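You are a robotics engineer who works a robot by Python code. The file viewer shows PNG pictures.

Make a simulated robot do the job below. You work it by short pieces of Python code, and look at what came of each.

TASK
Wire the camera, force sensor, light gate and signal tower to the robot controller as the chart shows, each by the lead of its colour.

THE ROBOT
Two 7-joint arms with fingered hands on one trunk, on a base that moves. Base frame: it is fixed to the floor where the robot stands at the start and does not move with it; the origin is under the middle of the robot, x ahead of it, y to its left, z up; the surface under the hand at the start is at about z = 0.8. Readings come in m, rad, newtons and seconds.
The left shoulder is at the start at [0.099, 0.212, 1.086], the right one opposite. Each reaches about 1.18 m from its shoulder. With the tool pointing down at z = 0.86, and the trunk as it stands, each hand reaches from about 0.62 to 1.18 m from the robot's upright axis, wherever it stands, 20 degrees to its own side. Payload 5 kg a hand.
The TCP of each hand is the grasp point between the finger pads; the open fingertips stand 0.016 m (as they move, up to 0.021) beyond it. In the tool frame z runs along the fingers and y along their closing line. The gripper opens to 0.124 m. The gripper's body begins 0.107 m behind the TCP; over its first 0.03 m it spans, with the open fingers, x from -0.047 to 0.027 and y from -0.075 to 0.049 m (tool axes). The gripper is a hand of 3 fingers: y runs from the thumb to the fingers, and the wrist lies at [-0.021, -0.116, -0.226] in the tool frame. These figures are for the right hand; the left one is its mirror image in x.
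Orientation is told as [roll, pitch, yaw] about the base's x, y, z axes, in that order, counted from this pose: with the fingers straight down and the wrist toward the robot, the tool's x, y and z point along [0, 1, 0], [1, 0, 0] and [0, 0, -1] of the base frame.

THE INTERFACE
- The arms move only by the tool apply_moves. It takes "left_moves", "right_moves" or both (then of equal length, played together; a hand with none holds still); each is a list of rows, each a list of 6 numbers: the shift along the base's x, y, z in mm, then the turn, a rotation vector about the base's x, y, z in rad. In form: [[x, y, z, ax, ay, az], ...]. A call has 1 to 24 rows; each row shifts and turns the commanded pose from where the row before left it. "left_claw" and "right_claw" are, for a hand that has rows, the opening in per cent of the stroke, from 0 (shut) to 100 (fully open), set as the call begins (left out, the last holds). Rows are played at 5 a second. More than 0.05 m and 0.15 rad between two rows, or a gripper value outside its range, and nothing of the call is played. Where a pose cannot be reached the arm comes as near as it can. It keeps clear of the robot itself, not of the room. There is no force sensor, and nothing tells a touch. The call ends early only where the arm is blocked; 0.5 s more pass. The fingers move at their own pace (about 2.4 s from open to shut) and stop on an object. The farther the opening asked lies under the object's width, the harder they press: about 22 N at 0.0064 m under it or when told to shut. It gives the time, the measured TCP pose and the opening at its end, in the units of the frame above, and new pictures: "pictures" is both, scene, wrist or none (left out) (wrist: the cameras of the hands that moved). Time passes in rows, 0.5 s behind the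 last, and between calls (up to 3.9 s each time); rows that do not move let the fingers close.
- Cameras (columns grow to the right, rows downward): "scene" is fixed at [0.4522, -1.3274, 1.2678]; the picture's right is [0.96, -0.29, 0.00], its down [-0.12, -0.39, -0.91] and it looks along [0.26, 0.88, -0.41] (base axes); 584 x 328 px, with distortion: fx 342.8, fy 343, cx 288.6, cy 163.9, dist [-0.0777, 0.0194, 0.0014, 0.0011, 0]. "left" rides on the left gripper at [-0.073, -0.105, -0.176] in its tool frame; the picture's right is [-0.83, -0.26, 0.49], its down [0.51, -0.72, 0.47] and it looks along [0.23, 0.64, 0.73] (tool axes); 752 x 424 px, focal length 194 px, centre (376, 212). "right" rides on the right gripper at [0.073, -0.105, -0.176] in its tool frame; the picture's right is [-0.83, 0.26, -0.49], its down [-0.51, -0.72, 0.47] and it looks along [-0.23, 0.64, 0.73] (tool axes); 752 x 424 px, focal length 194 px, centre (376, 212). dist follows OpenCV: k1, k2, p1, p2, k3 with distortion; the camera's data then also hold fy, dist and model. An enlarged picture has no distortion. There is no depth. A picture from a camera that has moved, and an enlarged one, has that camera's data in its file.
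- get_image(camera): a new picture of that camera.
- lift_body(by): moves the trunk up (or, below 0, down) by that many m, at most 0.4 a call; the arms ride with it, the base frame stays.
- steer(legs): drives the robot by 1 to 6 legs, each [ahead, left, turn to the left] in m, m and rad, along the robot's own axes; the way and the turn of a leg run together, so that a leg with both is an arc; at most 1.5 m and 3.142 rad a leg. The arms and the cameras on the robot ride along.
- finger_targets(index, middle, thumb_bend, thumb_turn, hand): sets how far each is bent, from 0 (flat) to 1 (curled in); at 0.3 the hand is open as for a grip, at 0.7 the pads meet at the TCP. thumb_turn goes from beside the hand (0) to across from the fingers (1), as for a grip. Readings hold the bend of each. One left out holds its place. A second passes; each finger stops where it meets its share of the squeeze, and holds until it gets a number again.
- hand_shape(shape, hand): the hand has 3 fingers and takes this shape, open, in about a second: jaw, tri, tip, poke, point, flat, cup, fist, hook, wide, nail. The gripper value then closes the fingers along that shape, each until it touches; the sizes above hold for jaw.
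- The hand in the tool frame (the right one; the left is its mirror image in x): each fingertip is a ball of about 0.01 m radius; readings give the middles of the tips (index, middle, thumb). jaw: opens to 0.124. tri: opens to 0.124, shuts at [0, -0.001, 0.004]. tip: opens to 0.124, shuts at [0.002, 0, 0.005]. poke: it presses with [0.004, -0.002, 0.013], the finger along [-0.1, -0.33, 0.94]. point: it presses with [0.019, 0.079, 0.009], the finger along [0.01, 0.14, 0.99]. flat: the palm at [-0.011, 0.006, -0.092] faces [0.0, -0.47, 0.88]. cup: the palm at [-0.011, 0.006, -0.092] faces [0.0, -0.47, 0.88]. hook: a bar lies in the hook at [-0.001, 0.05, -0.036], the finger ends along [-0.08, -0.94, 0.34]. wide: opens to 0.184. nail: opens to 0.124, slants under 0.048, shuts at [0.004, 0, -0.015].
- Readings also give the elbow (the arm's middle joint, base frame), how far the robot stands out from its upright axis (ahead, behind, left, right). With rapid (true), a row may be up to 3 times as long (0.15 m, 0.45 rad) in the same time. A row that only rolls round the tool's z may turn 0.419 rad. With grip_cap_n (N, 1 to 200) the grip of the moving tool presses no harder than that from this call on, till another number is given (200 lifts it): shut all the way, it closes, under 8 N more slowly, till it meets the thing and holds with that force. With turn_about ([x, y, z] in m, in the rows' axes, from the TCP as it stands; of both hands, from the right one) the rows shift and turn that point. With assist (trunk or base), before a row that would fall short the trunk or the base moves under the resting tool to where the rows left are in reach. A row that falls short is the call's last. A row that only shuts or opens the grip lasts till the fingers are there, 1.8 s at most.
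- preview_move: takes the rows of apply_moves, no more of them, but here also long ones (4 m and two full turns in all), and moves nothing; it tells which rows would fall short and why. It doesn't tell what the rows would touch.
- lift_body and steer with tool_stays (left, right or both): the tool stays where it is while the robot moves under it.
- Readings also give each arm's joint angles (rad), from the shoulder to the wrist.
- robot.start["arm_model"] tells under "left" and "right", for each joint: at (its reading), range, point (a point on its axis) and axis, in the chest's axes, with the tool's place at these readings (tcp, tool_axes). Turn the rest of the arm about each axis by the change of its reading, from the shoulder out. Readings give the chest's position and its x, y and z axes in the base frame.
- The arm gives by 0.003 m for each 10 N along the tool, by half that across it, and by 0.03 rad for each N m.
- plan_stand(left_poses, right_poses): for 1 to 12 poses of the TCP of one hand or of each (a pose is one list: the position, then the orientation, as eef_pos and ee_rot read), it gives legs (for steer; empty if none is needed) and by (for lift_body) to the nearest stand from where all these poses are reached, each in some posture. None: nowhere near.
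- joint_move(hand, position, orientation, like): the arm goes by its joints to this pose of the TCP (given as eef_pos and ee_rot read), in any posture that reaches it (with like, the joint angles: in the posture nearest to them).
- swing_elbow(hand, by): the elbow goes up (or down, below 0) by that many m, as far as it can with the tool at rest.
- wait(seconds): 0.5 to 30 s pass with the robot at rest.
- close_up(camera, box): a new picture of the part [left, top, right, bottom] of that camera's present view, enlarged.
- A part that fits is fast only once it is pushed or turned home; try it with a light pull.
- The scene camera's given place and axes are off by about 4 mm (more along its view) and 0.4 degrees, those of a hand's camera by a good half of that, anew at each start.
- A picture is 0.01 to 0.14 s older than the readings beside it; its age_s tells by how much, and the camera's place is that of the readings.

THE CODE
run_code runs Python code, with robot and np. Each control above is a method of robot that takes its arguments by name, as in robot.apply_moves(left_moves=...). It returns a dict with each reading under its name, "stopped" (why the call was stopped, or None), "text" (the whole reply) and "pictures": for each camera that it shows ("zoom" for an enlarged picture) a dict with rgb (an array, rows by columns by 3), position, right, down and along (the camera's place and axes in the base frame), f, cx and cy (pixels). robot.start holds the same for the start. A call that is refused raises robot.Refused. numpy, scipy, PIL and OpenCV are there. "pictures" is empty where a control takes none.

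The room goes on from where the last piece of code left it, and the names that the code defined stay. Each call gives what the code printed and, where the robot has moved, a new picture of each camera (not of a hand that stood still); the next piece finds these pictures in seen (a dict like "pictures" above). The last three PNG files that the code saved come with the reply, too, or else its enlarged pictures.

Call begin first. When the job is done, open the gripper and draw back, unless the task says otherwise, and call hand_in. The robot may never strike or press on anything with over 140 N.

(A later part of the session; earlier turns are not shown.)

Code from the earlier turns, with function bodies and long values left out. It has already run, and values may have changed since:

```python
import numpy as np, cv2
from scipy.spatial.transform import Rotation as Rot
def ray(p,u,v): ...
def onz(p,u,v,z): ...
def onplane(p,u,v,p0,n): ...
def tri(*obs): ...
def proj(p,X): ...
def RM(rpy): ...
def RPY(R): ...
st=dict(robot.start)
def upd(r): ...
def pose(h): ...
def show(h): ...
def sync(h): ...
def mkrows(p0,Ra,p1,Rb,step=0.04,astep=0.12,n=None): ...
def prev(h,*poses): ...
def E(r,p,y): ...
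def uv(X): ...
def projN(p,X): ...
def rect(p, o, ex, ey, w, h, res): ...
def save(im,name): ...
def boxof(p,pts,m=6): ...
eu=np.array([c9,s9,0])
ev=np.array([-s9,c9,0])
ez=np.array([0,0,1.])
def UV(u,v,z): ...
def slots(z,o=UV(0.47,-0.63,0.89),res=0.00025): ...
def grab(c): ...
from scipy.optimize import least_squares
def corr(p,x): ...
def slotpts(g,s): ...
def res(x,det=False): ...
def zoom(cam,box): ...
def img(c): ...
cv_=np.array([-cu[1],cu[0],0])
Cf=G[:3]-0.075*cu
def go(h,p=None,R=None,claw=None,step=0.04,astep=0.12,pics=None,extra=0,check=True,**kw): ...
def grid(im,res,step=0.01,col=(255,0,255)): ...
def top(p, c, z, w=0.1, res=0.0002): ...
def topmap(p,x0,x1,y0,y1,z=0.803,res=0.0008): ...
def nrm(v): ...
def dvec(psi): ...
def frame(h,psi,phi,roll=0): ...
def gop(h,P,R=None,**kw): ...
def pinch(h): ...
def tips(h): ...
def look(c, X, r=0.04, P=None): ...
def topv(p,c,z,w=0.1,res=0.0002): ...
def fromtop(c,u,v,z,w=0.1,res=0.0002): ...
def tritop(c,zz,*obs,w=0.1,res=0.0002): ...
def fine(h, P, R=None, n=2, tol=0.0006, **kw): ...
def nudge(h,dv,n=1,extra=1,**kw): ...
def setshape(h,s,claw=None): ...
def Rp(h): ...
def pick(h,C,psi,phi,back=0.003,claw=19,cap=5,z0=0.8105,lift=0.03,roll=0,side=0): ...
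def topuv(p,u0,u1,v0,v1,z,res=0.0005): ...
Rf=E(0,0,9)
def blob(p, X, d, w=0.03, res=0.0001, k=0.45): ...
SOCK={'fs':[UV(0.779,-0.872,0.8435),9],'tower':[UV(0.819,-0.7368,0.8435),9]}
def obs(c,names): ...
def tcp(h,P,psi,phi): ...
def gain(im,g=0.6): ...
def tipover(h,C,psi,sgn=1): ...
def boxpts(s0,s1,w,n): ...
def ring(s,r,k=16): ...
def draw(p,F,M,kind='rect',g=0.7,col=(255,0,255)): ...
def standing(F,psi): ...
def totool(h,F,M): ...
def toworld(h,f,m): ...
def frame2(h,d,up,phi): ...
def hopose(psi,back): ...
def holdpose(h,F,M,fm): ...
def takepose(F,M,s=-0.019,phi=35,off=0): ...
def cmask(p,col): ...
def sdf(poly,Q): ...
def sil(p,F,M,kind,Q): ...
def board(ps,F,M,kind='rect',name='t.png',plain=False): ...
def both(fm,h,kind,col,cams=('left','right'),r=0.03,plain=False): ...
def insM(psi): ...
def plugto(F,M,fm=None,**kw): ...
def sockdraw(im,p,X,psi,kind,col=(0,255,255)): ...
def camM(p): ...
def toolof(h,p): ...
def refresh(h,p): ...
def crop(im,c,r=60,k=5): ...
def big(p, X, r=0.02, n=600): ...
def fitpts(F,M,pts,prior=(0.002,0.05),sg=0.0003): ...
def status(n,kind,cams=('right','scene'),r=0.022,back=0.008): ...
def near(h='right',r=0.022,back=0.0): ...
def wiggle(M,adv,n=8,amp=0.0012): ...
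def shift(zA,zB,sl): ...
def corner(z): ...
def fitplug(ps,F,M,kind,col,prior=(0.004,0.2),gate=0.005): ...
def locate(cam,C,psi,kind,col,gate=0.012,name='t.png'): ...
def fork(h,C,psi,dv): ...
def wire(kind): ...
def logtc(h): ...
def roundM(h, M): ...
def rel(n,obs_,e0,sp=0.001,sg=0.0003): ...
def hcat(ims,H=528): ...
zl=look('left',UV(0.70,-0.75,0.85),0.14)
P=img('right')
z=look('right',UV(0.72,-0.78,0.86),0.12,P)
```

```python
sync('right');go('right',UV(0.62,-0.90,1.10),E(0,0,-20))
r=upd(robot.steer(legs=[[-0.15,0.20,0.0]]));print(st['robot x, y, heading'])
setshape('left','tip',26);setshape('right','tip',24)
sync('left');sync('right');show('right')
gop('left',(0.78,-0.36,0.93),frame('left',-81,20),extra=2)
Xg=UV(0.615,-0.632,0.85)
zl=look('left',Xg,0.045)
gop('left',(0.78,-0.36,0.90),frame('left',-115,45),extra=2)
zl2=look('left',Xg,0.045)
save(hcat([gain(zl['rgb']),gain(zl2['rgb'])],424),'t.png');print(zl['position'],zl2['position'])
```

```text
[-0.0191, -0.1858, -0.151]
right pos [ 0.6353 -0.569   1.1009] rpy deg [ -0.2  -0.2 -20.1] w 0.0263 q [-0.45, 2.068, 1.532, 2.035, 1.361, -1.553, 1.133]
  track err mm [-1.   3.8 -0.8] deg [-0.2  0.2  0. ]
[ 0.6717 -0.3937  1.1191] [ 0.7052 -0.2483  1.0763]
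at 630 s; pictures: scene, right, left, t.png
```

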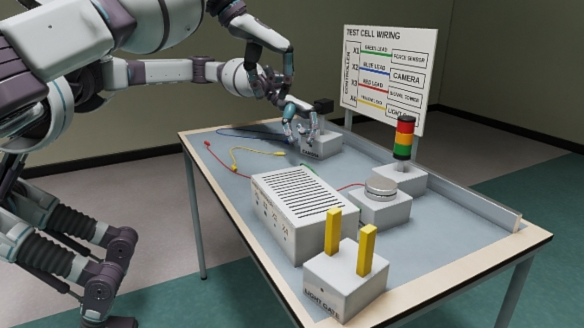

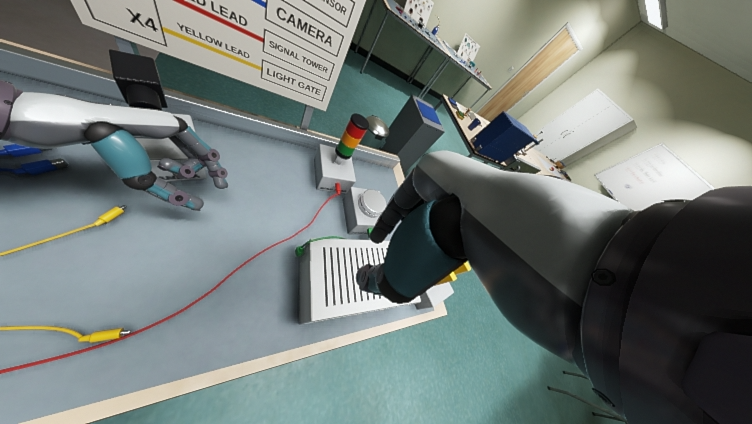

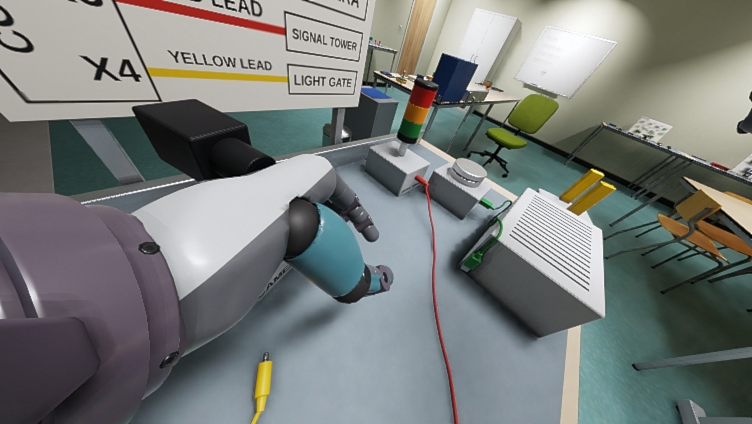

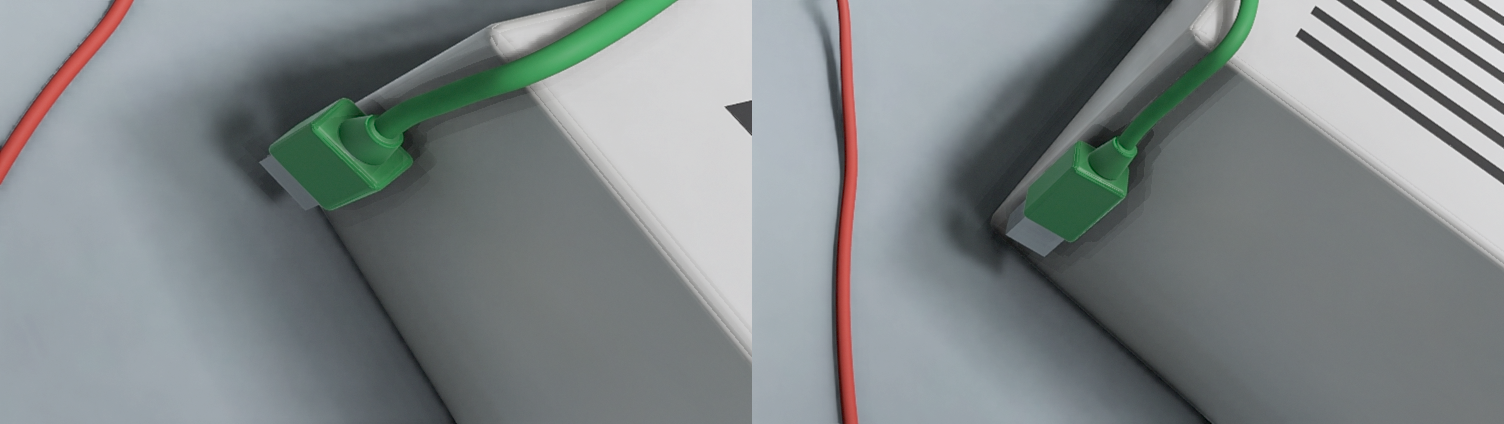

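```python
Xr,e=tri((zl,385,127),(zl2,373,146));X1_,e1=tri((zl,268,147),(zl2,271,215));X2_,e2=tri((zl,325,210),(zl2,322,242))
print(uv(Xr),e,uv(X1_),e1,uv(X2_),e2)
w_=nrm(X1_-X2_);n_=nrm(np.cross(-ez,w_));n_*=np.sign(n_@-ev);F_=(X1_+X2_)/2+0.0055*n_
a_=nrm(F_-Xr);w_=nrm(w_-a_*(w_@a_));M_=np.array([a_,w_,np.cross(a_,w_)]).T
Fg,Mg=fitplug([zl,zl2],F_,M_,'rect','green');print(uv(Fg),[uv(Mg[:,i]) for i in range(3)])
board([zl,zl2],Fg,Mg)
```

```text
[ 0.6271 -0.637   0.863 ] [0.0007, 0.0007] [ 0.6322 -0.6294  0.8276] [0.0006, 0.0006] [ 0.6182 -0.6319  0.8299] [0.0004, 0.0004]
fit shift mm (axis,wide,narrow) [-0.2  0.2 -1.1] turn deg [-5.8  7.   0.7]
[ 0.626  -0.6335  0.829 ] [array([-0.0406,  0.1483, -0.9881]), array([0.9626, 0.2709, 0.0011]), array([ 0.2679, -0.9511, -0.1537])]
at 630 s; pictures: t.png
```

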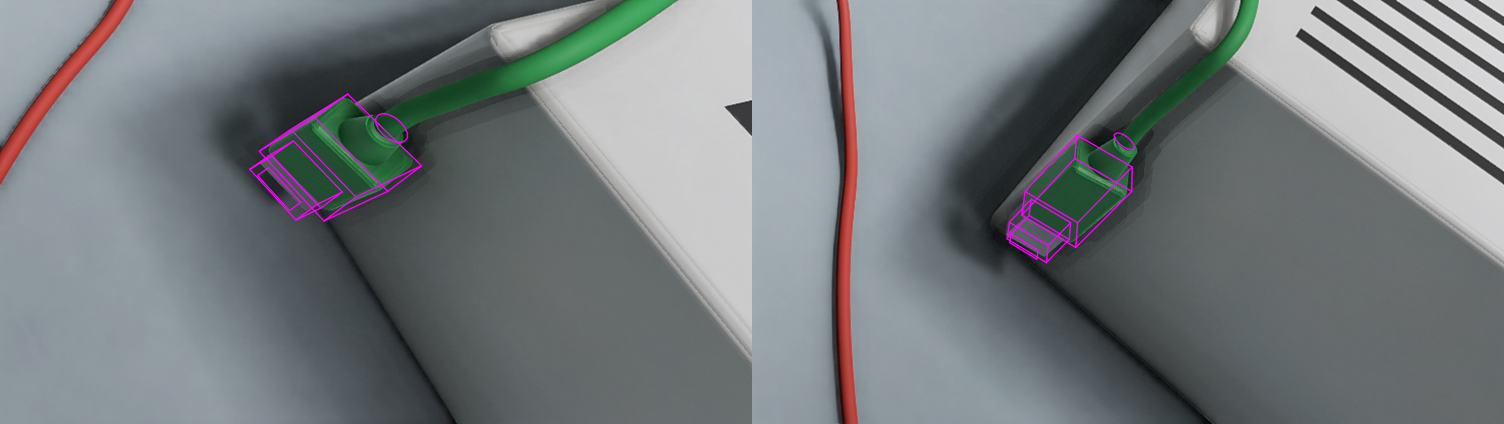

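```python
sync('right');go('right',(0.50,-0.80,1.12),E(0,0,-30))
Pc=UV(0.6268,-0.6325,0.843);Rg=frame('left',-79,40)
sync('left');gop('left',Pc+0.06*ev+0.04*ez,Rg,claw=24,step=0.025)
fine('left',Pc+0.018*ev+0.005*ez,step=0.012,n=1)
gop('left',Pc,step=0.005,extra=2);print([uv(t) for t in tips('left')])
z=look('left',Pc,0.035)
nudge('left',(0,0,0),extra=6,left_claw=0,grip_cap_n=6);print(st['left_gripper_width'])
nudge('left',0.015*ev+0.005*ez,n=3,extra=1);print(st['left_gripper_width'])
z2_=look('left',pinch('left'),0.035)
save(hcat([gain(z['rgb']),gain(z2_['rgb'])],424),'t.png')
```

```text
track err mm [-2.  -1.  -2.1] deg [0.1 0.  0.1]
left pinch [ 0.7155 -0.5091  0.8477] err mm [ 0.3 -0.2 -0.3]
[array([ 0.6523, -0.6285,  0.8452]), array([ 0.617 , -0.5822,  0.8816]), array([ 0.6029, -0.6312,  0.8429])]
0.0044
0.0062
at 640 s; pictures: scene, right, left, t.png
```

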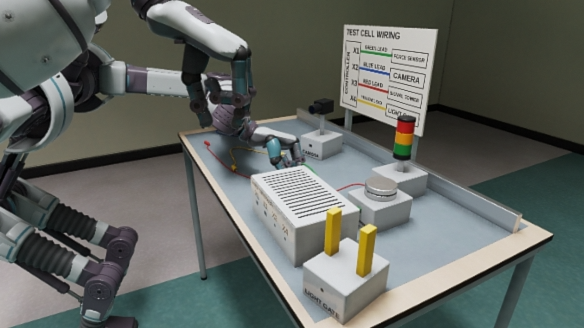

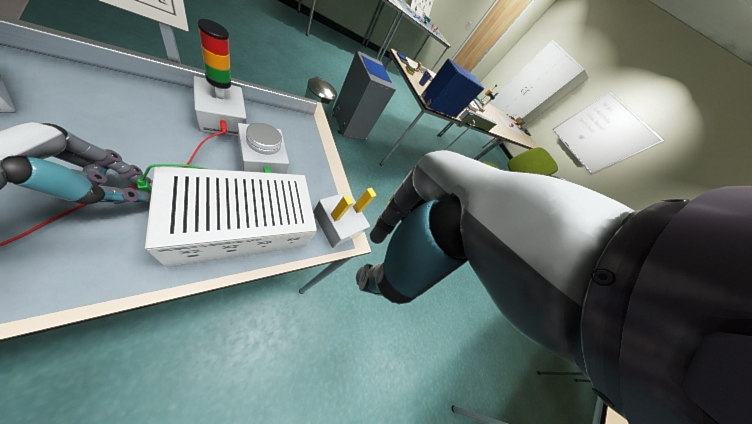

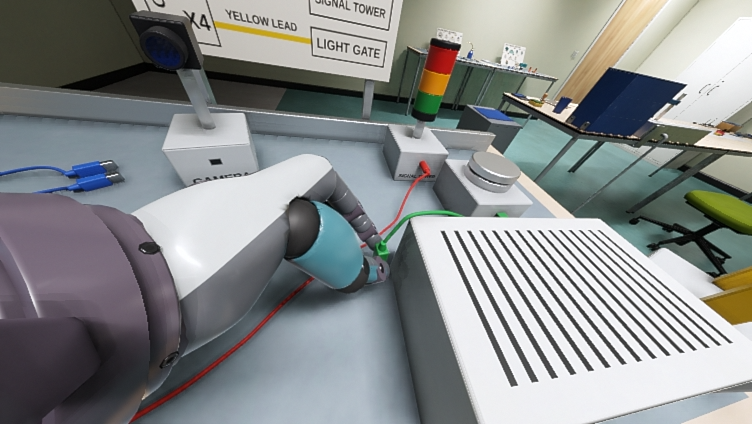

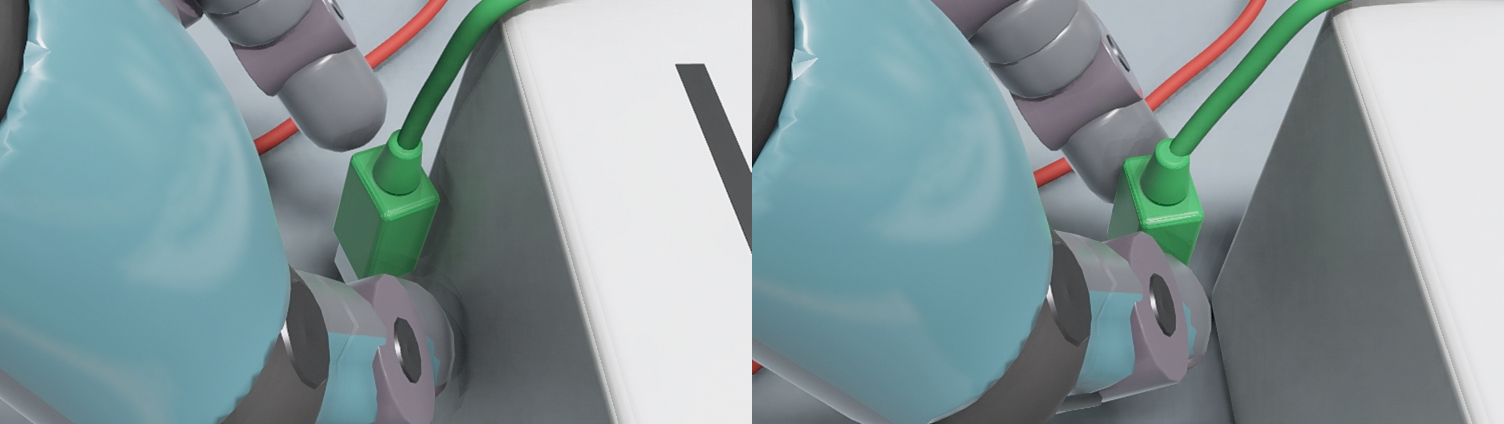

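```python
sync('left');gop('left',UV(0.67,-0.60,0.90),step=0.015)
gop('left',UV(0.675,-0.51,0.87),frame('left',-81,-15),step=0.012,astep=0.08)
gop('left',UV(0.675,-0.50,0.828),step=0.01,extra=2);print(st['left_gripper_width'])
z=look('left',pinch('left'),0.04);zr=look('right',UV(0.67,-0.65,0.83),0.18)
save(hcat([gain(z['rgb']),gain(zr['rgb'])],424),'t.png')
```

```text
0.0079
at 646 s; pictures: scene, left, t.png
```

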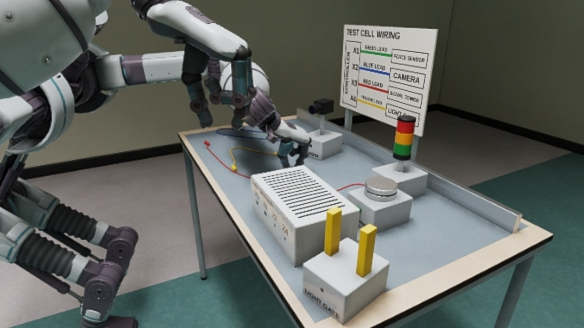

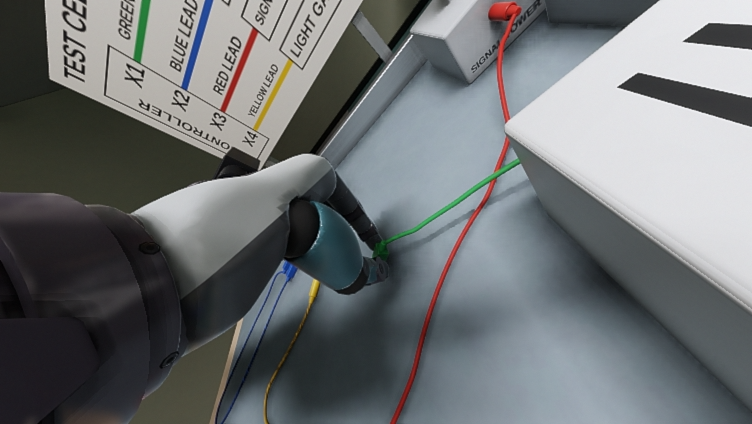

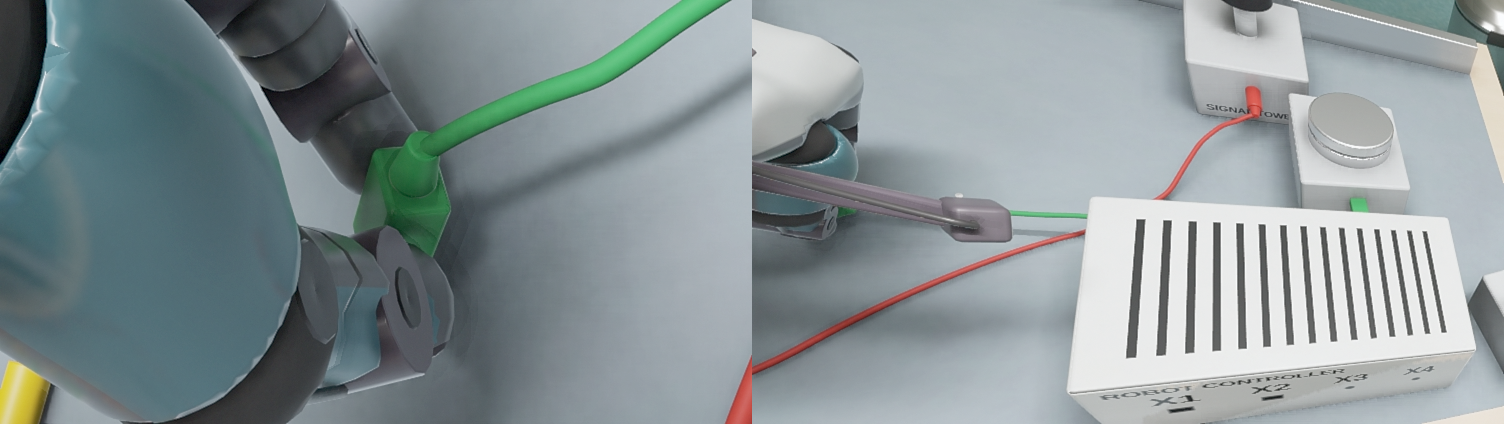

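```python
nudge('left',(0,0,-0.008),n=2)
nudge('left',(0,0,0),extra=4,left_claw=32)
nudge('left',(0,0,0.07),n=5)
sync('left');gop('left',(0.76,-0.33,0.92),frame('left',-100,0),extra=2)
c=(0.745,-0.39);z=look('left',(*c,0.81),0.05);save(hcat([topv(z,c,0.816),gain(z['rgb'])],500),'t.png')
```

```text
at 653 s; pictures: scene, left, t.png
```

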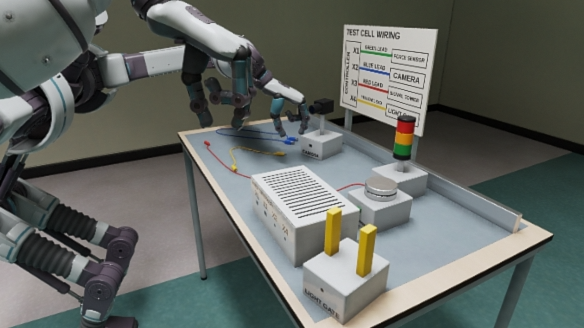

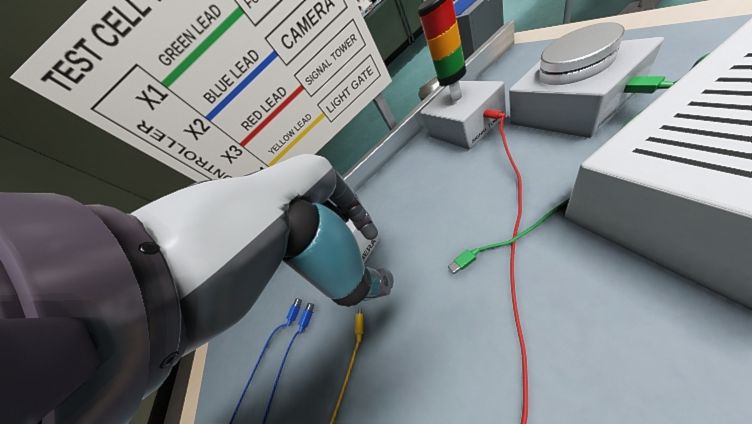

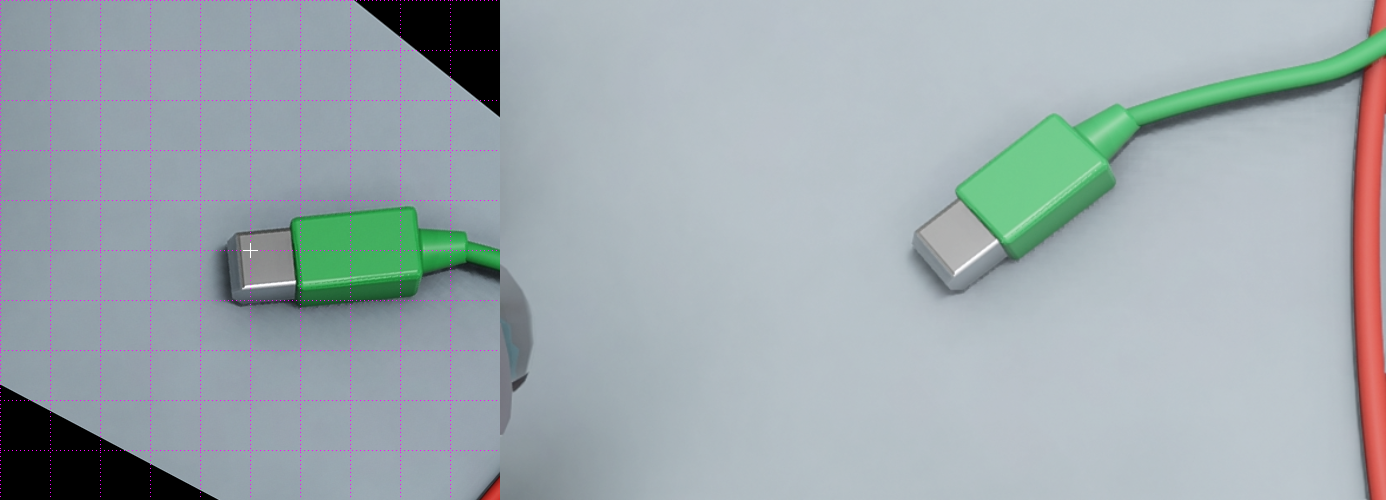

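```python
zl=z
sync('left');gop('left',(0.70,-0.22,1.0),frame('left',-110,0));gop('left',(0.70,0.0,1.10),frame('left',-110,0))
setshape('right','nail',21)
sync('right');gop('right',(0.72,-0.50,1.02),frame('right',95,25));gop('right',(0.745,-0.45,0.90),frame('right',95,25),extra=2)
zr=look('right',(0.745,-0.41,0.806),0.035)
Fg,Mg=fitplug([zl,zr],np.array([0.7435,-0.399,0.8055]),insM(95),'rect','green');print(Fg,Mg)
board([zl,zr],Fg,Mg)
```

```text
fit shift mm (axis,wide,narrow) [-0.6  2.4 -2.5] turn deg [-5.7 -0.  -0.4]
[ 0.7459 -0.3994  0.808 ] [[-0.0934  0.9907  0.0988]
 [ 0.9956  0.093   0.0084]
 [-0.0009  0.0991 -0.9951]]
at 665 s; pictures: scene, right, left, t.png
```

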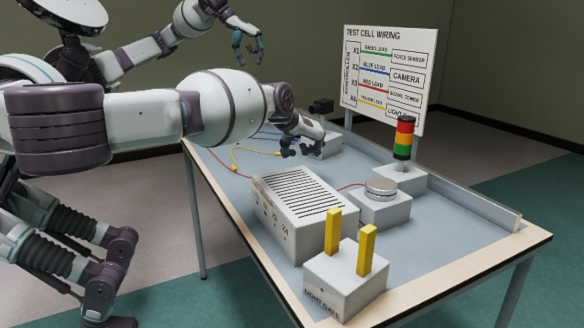

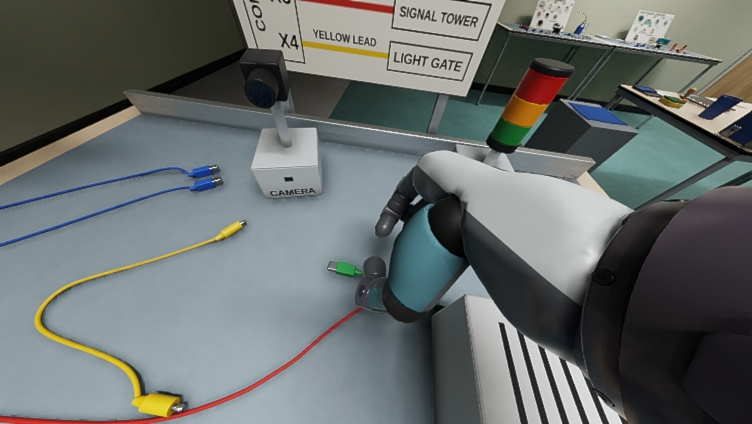

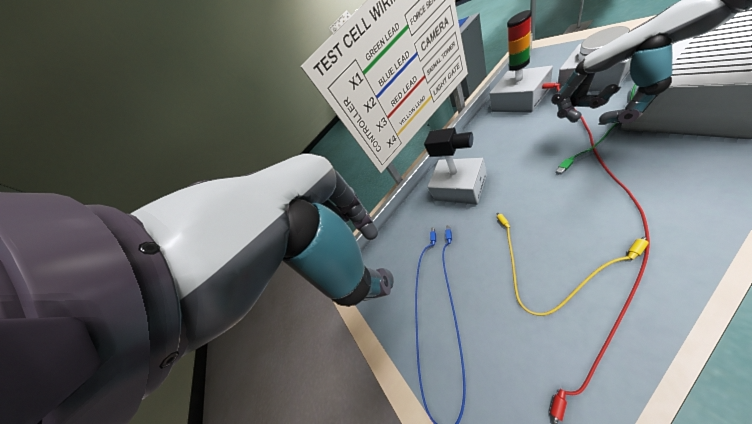

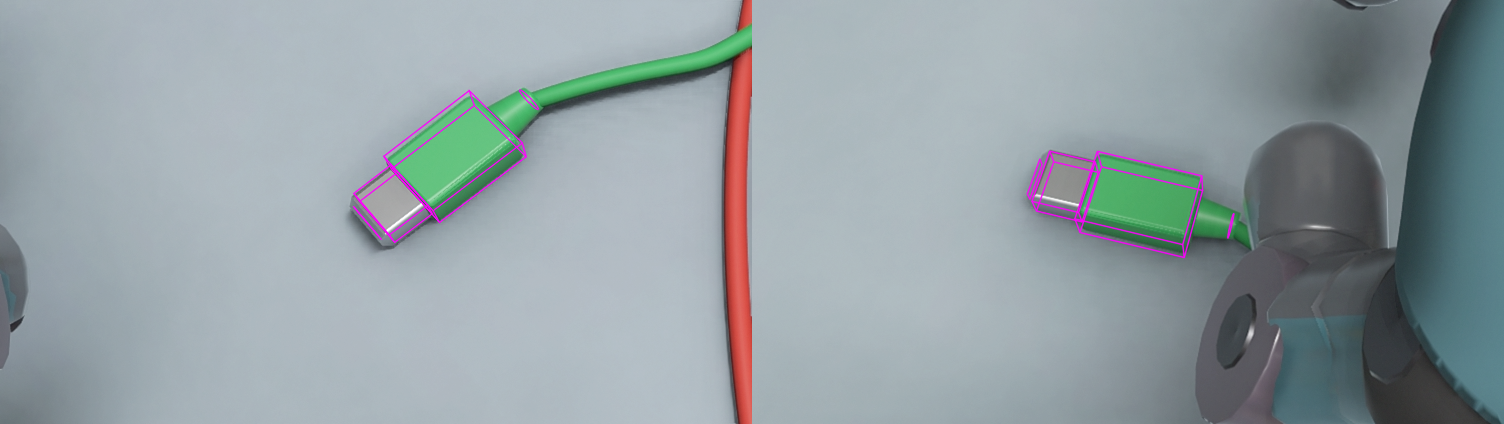

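```python
Fg=np.array([0.7467,-0.3994,0.8055]);Mg=insM(95.4);C=Fg-0.0125*Mg[:,0]
pick('right',C,95.4,25,back=0.0045,claw=22,lift=0)
inB=totool('right',Fg,Mg)
nudge('right',Mg@np.array([-0.01,0,-0.03]),n=4);print(st['right_gripper_width'])
nudge('right',(0,0,0),extra=3,right_claw=0,grip_cap_n=15);print(st['right_gripper_width'],st['right_fingertips'])
refresh('right',img('right'))
F2,M2,ps=both(inB,'right','rect','green',('right','left'),plain=True)
print((tips('right')[[0,2]]-F2)@M2*1000)
```

```text
right pinch [ 0.7485 -0.416   0.8239] err mm [ 0.2  0.3 -0.6]
[ 0.7487 -0.4159  0.8132] [0.8119 0.8151]
0 [ 0.7475 -0.4157  0.8127] [0.8115 0.8145]
1 [ 0.7482 -0.4155  0.8117] [0.8105 0.8135]
2 [ 0.7483 -0.4154  0.8112] [0.811 0.813]
shut [ 0.7472 -0.4153  0.8105] 0.0108 [0.0057, 0.0139, -0.0159] [0.0028, -0.0174, -0.0176]
0.01
0.0089 [[0.0061, 0.0147, -0.014], [-0.0129, -0.0034, -0.0705], [0.0039, -0.0168, -0.0162]]
fit shift mm (axis,wide,narrow) [ 1.3 -5.1 -4.7] turn deg [-15.4   5.5  -4.8]
[[-17.4761  17.849    4.6966]
 [-15.4138 -12.0652  -5.4432]]
at 675 s; pictures: scene, right, t.png
```

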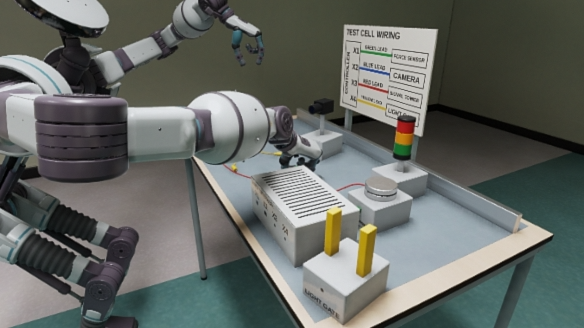

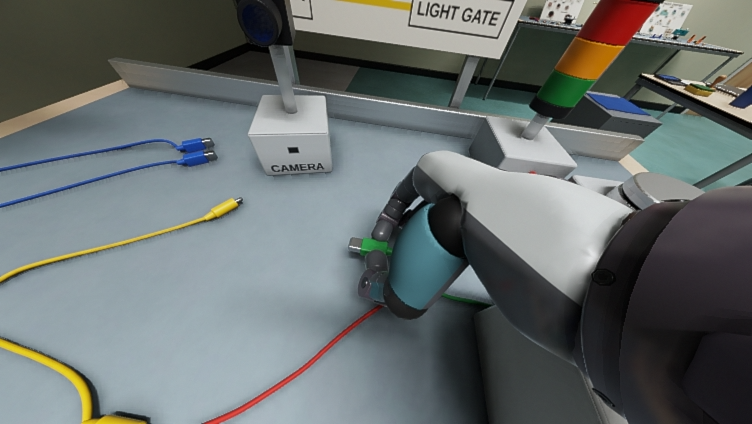

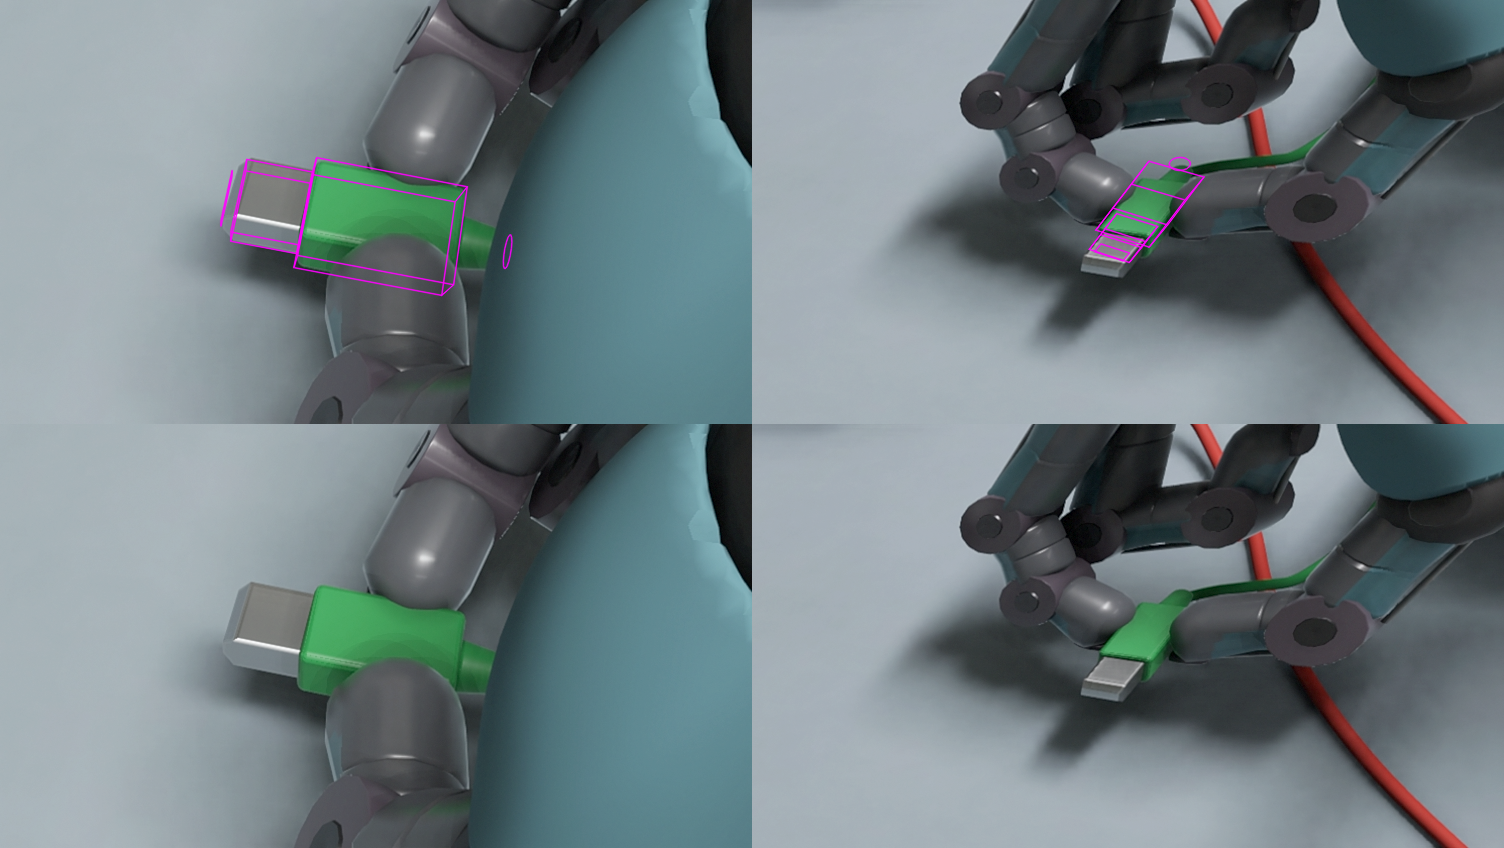

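```python
Fw,Mw=toworld('right',*inB)
pts=[(ps[0],252,158,(11,6,-3.75)),(ps[0],237,214,(11,-6,-3.75)),(ps[0],233,240,(11,-6,3.75)),(ps[0],317,162,(-0.3,7.7,-5.2)),(ps[0],301,222,(-0.3,-7.7,-5.2)),(ps[0],464,191,(-24.7,7.7,-5.2)),
(ps[1],337,257,(11,6,-3.75)),(ps[1],371,261,(11,-6,-3.75)),(ps[1],349,231,(-0.3,7.7,-5.2)),(ps[1],396,237,(-0.3,-7.7,-5.2)),(ps[1],431,172,(-34,0,0))]
F3,M3=fitpts(Fw,Mw,pts,prior=(0.005,0.2))
print((tips('right')[[0,2]]-F3)@M3*1000)
bp=[big(p,F3-0.005*M3[:,0],0.025,600) for p in ps]
save(np.vstack([np.hstack([draw(p,F3,M3) for p in bp]),np.hstack([gain(p['rgb']) for p in bp])]),'t.png')
```

```text
shift [ 1.6 -4.7  0.4] turn [ 9.6 -1.5 -0.5] res mm [-0.3  1.6 -1.2  1.3 -0.6  1.6  0.1  1.  -1.   2.9 -1.   1.2 -3.3 -1.7
 -0.4 -1.5 -2.5 -1.9  0.2 -2.3 -0.3 -0.7]
[[-16.3522  17.2618  -7.6197]
 [-17.2007 -14.1878  -4.1365]]
at 675 s; pictures: t.png
```

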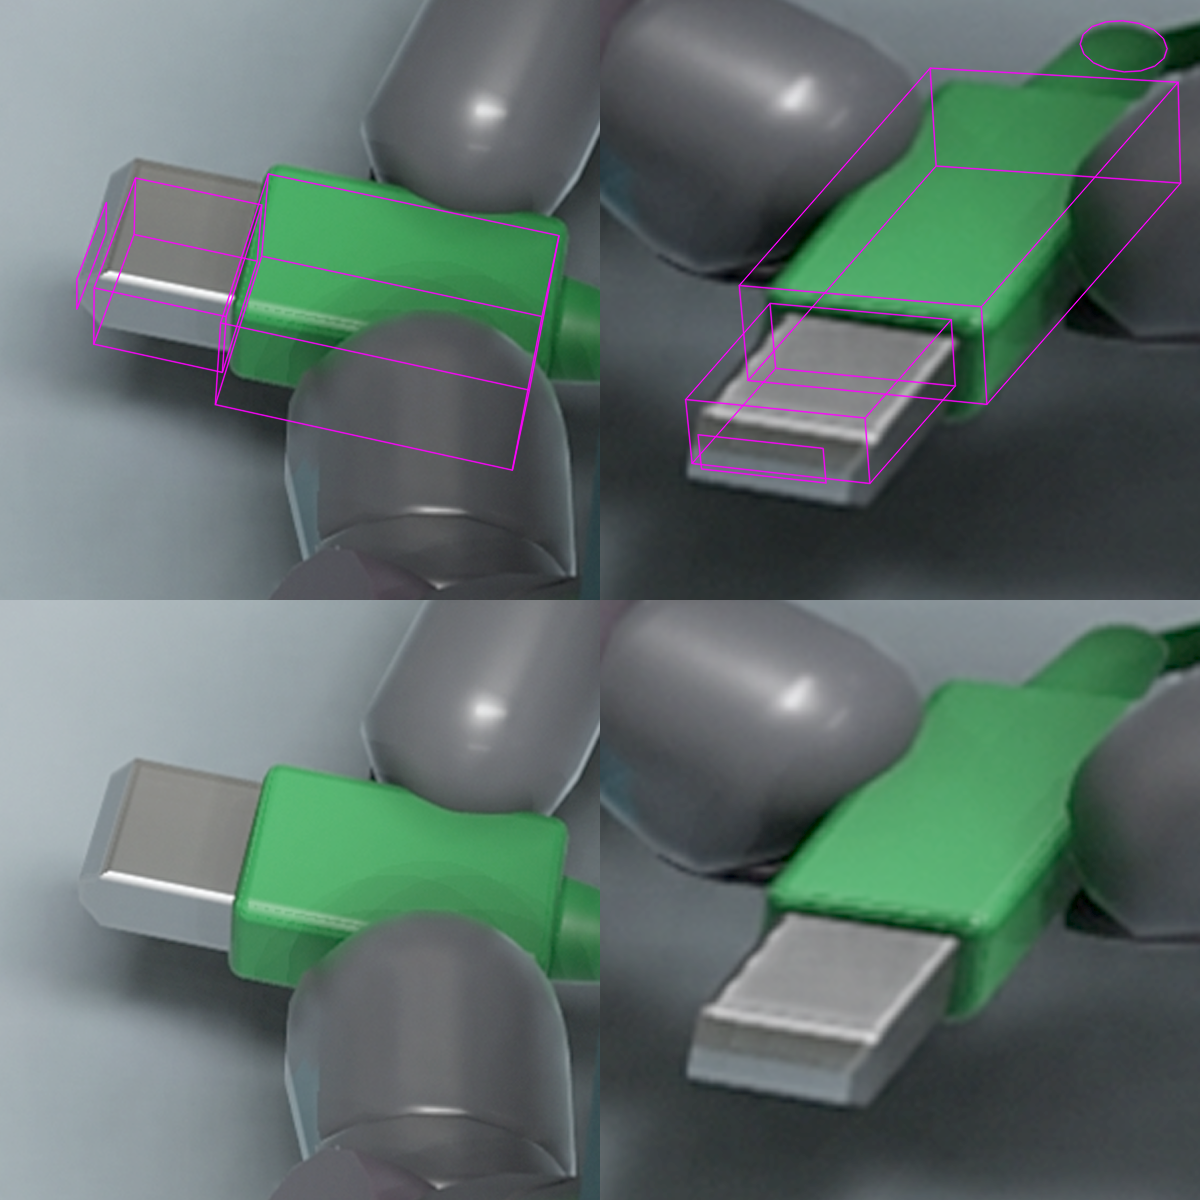

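```python
def fitin(F,M,own,others,sg=0.0003,prior=(0.004,0.2),so=0.005,ctr=0.001):
    # own: (picture,[(u,v,X)..]); others: a list of the like, each with a free shift
    T=tips('right')[[0,2]]
    def un(x): return F+M@x[:3],M@Rot.from_rotvec(x[3:6]).as_matrix()
    def f(x):
        F2,M2=un(x);o=[]
        for i,(p,L) in enumerate([own]+others):
            D=(F-p['position'])@p['along'];k=p['f']/D;off=x[4+2*i:6+2*i] if i else np.zeros(2)
            for u,v,X in L: o.append(((proj(p,F2+M2@(np.array(X)/1000))-(u,v))/k+off)/sg/(1 if i==0 else 1.5))
            if i:o.append(off/(so*np.linalg.norm(F-p['position'])))
        o.append([((T.mean(0)-F2)@M2[:,1])/ctr])
        o.append(x[:6]/np.r_[[prior[0]]*3,[prior[1]]*3]);return np.concatenate(o)
    s=least_squares(f,np.zeros(6+2*len(others)),x_scale=np.r_[[0.001]*3,[0.05]*3,[0.001]*2*len(others)]);x=s.x
    sd=np.sqrt(np.diag(np.linalg.inv(s.jac.T@s.jac)))
    print('shift',(x[:3]*1000).round(1),'turn',np.degrees(x[3:6]).round(1),'sd',(sd[:3]*1000).round(1),np.degrees(sd[3:6]).round(1),'offs',(x[6:]*1000).round(1),'rms',s.fun.std().round(2))
    F2,M2=un(x);print('tips',((T-F2)@M2*1000).round(1).tolist());return F2,M2
own=(bp[0],[(135,160,(11,5.9,-3.75)),(103,276,(11,-5.9,-3.75)),(100,323,(11,-5.9,3.75)),(274,166,(-.3,7.2,-5.2)),(240,305,(-.3,-7.2,-5.2)),(566,222,(-24.7,7.2,-5.2)),(232,372,(-.3,-7.2,5.2))])
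oth=(bp[1],[(104,408,(11,5.9,-3.75)),(276,437,(11,-5.9,-3.75)),(170,290,(-.3,7.2,-5.2)),(385,316,(-.3,-7.2,-5.2)),(378,410,(-.3,-7.2,5.2)),(524,48,(-34,0,0))])
F3,M3=fitin(Fw,Mw,own,[oth])
save(np.hstack([draw(p,F3,M3) for p in bp]),'t.png')
```

```text
shift [ 1.2 -3.4 -0.9] turn [ 4.7 -1.7 -1.3] sd [0.2 0.5 1. ] [1.2 0.6 0.4] offs [1.8 2.3] rms 0.68
tips [[-16.2, 16.5, -4.6], [-16.6, -15.1, -3.8]]
at 675 s; pictures: t.png
```

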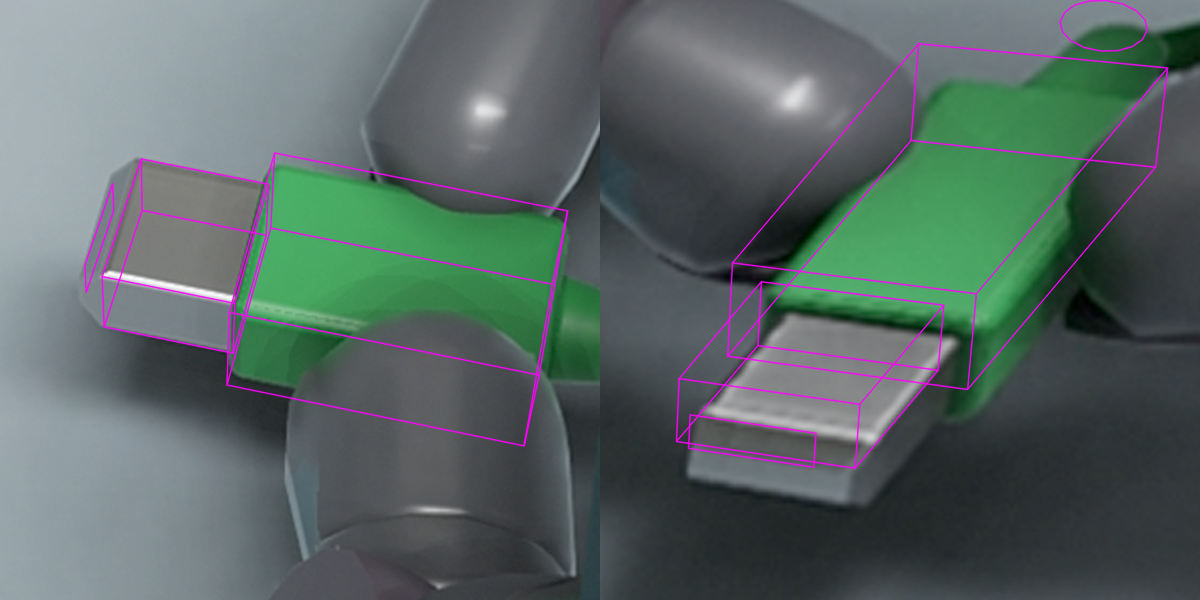

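```python
inB=totool('right',F3,M3)
for i,n in enumerate(['X1','X2','X3','X4']):
    SOCK[n]=[np.array([*(Cf+(0.081-0.054*i)*cv_)[:2],0.8445]),8.53]
Xs,psi=SOCK['X1'];Mi=insM(psi);a=Mi[:,0]
sync('right')
plugto((0.73,-0.44,0.93),insM(90),step=0.015)
plugto((0.66,-0.54,0.97),insM(60),step=0.015,astep=0.07)
plugto(Xs-0.022*a+(0,0,0.10),Mi,step=0.015,astep=0.07,extra=2)
zs=look('scene',(0.65,-0.66,0.9),0.13)
zl=look('left',(0.65,-0.66,0.9),0.13)
```

```text
at 683 s; pictures: scene, right, 1006_zoom.png, 1008_zoom.png
```

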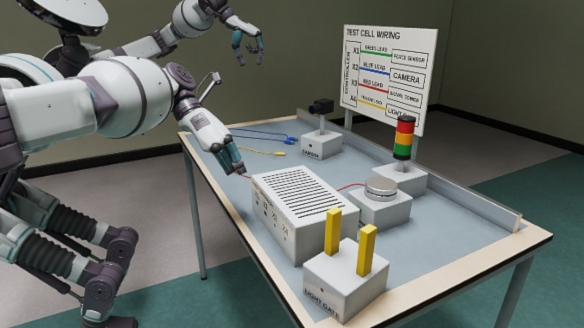

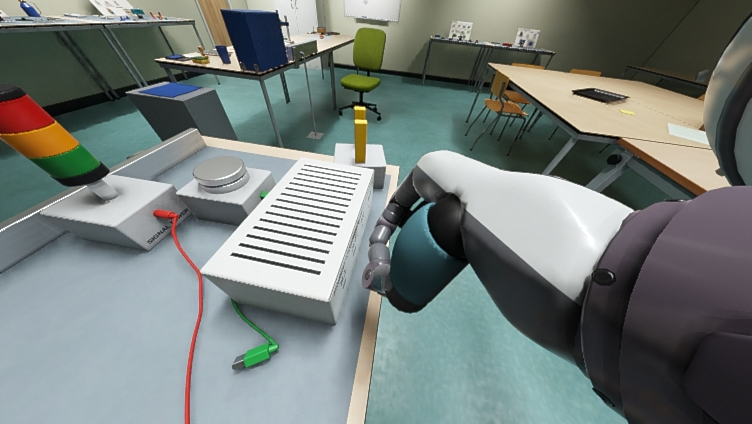

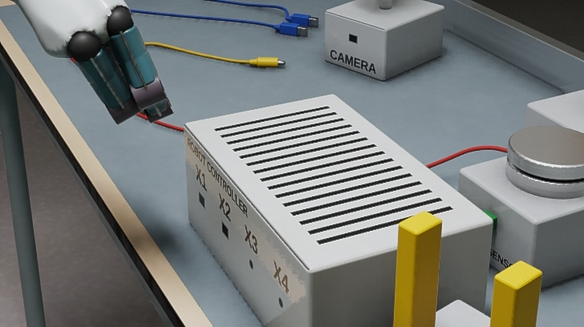

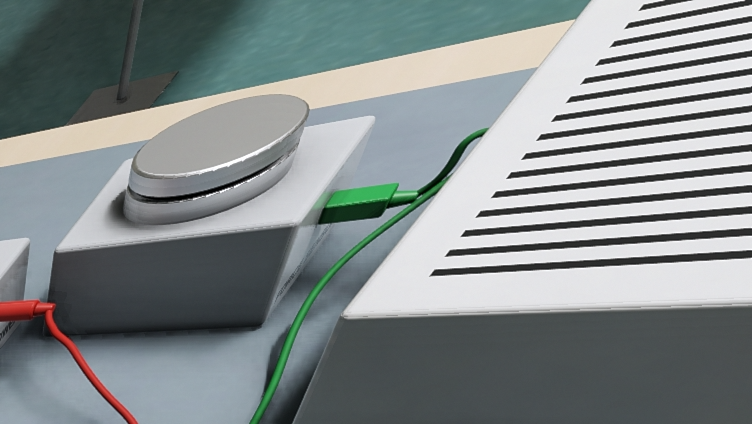

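```python
print(st['right_gripper_width'])
sync('right');gop('right',(0.60,-0.66,1.02),frame('right',20,10),claw=22)
gop('right',UV(0.63,-0.90,1.0),frame('right',20,5),extra=2)
P=img('right');print(uv(P['position']))
z=look('right',UV(0.66,-0.80,0.84),0.07,P)
save(hcat([gain(z['rgb']),gain(look('left',UV(0.66,-0.82,0.84),0.05)['rgb'])],480),'t.png')
```

```text
0.0001
[ 0.667  -0.7939  1.1627]
at 686 s; pictures: scene, right, t.png
```

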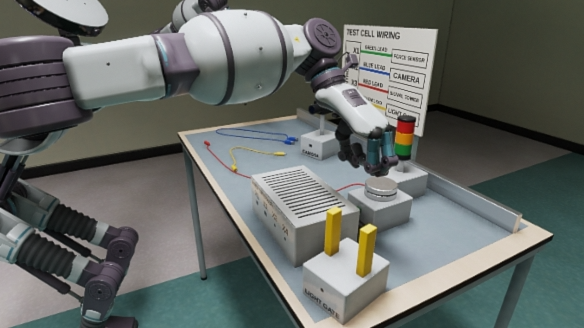

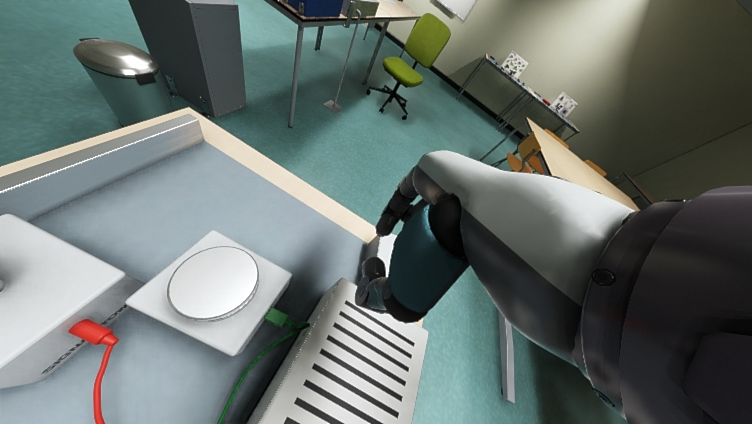

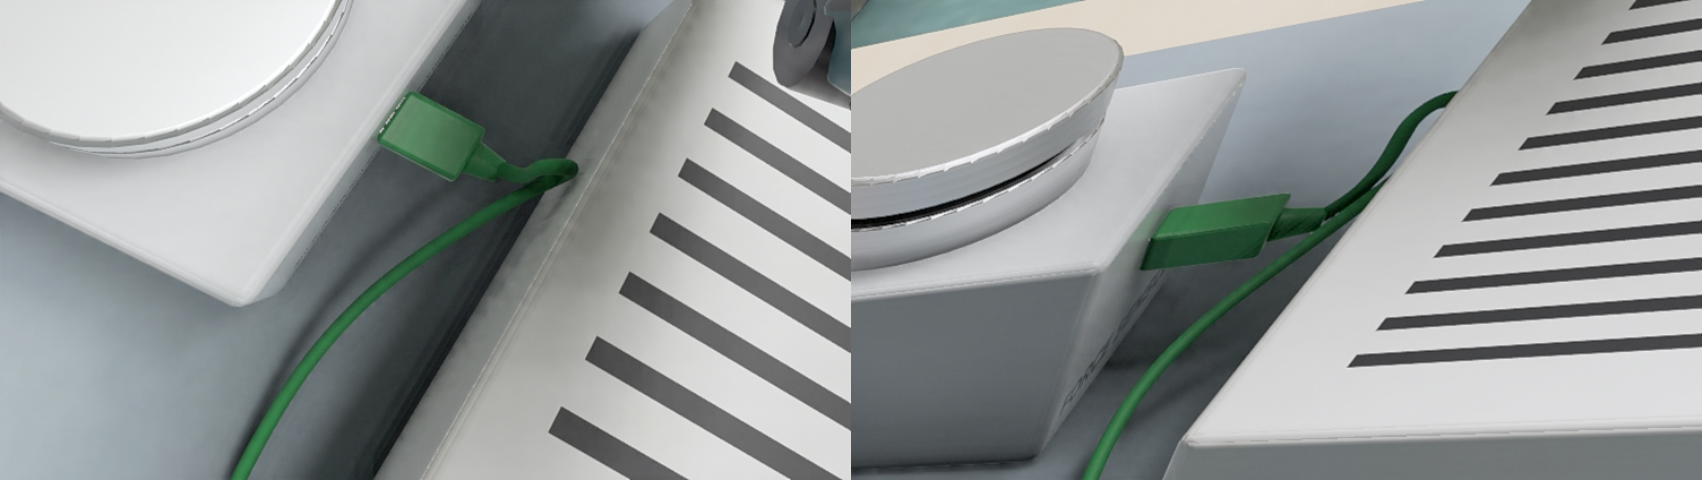

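```python
upd(robot.hand_shape(shape='jaw',hand='right'));sync('right')
prev('right',(UV(0.749,-0.817,0.98),Rf),(UV(0.749,-0.817,0.889),Rf),(UV(0.749,-0.875,0.893),Rf),(UV(0.80,-0.875,0.893),Rf))
go('right',UV(0.749,-0.817,0.97),Rf,claw=74,extra=2)
sync('right');go('right',UV(0.749,-0.817,0.889),Rf,step=0.012,extra=2);print([uv(t) for t in tips('right')])
nudge('right',(0,0,0),extra=6,right_claw=0,grip_cap_n=25);print(uv(pose('right')[0]),st['right_gripper_width'])
nudge('right',(0,0,0.007),n=3,extra=1)
nudge('right',-0.058*ev,n=10,extra=1);print(uv(pose('right')[0]))
nudge('right',0.045*eu,n=8,extra=2);print(uv(pose('right')[0]),st['right_gripper_width'])
```

```text
every row is in reach
right fingertips at the last pose, as now bent (base frame): [[0.995, -0.718, 0.889], [0.998, -0.743, 0.889], [0.858, -0.748, 0.891]]
[array([ 0.8025, -0.8082,  0.8832]), array([ 0.8044, -0.8313,  0.8837]), array([ 0.6909, -0.8156,  0.8846])]
[ 0.7477 -0.8159  0.8886] 0.0669
[ 0.7486 -0.8727  0.8929]
[ 0.7898 -0.8771  0.8905] 0.065
at 701 s; pictures: scene, right
```

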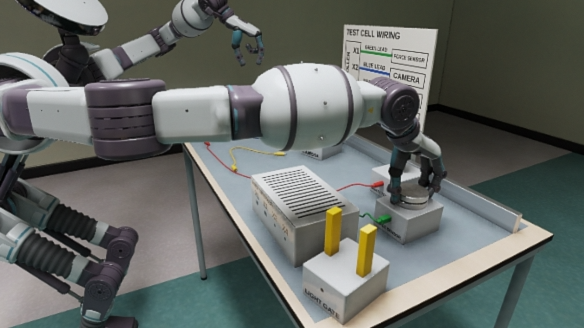

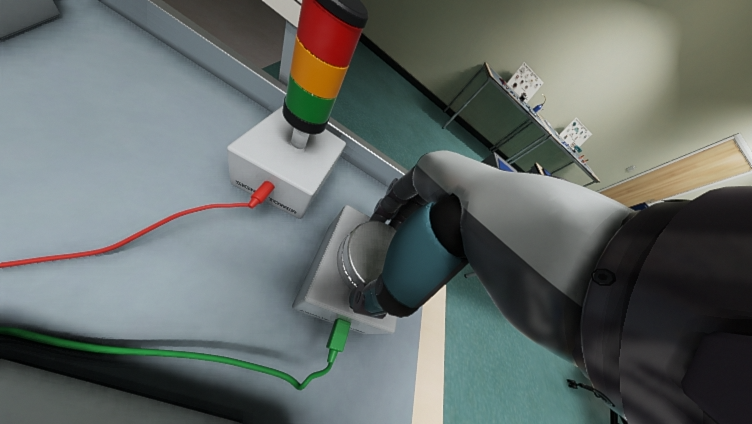

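```python
import inspect
ps=img('scene'); pl=img('left'); pr=img('right')
from PIL import Image
save(ps['rgb'],'a.png'); save(pl['rgb'],'b.png'); save(pr['rgb'],'c.png')
```

```text
at 701 s; pictures: a.png, b.png, c.png
```

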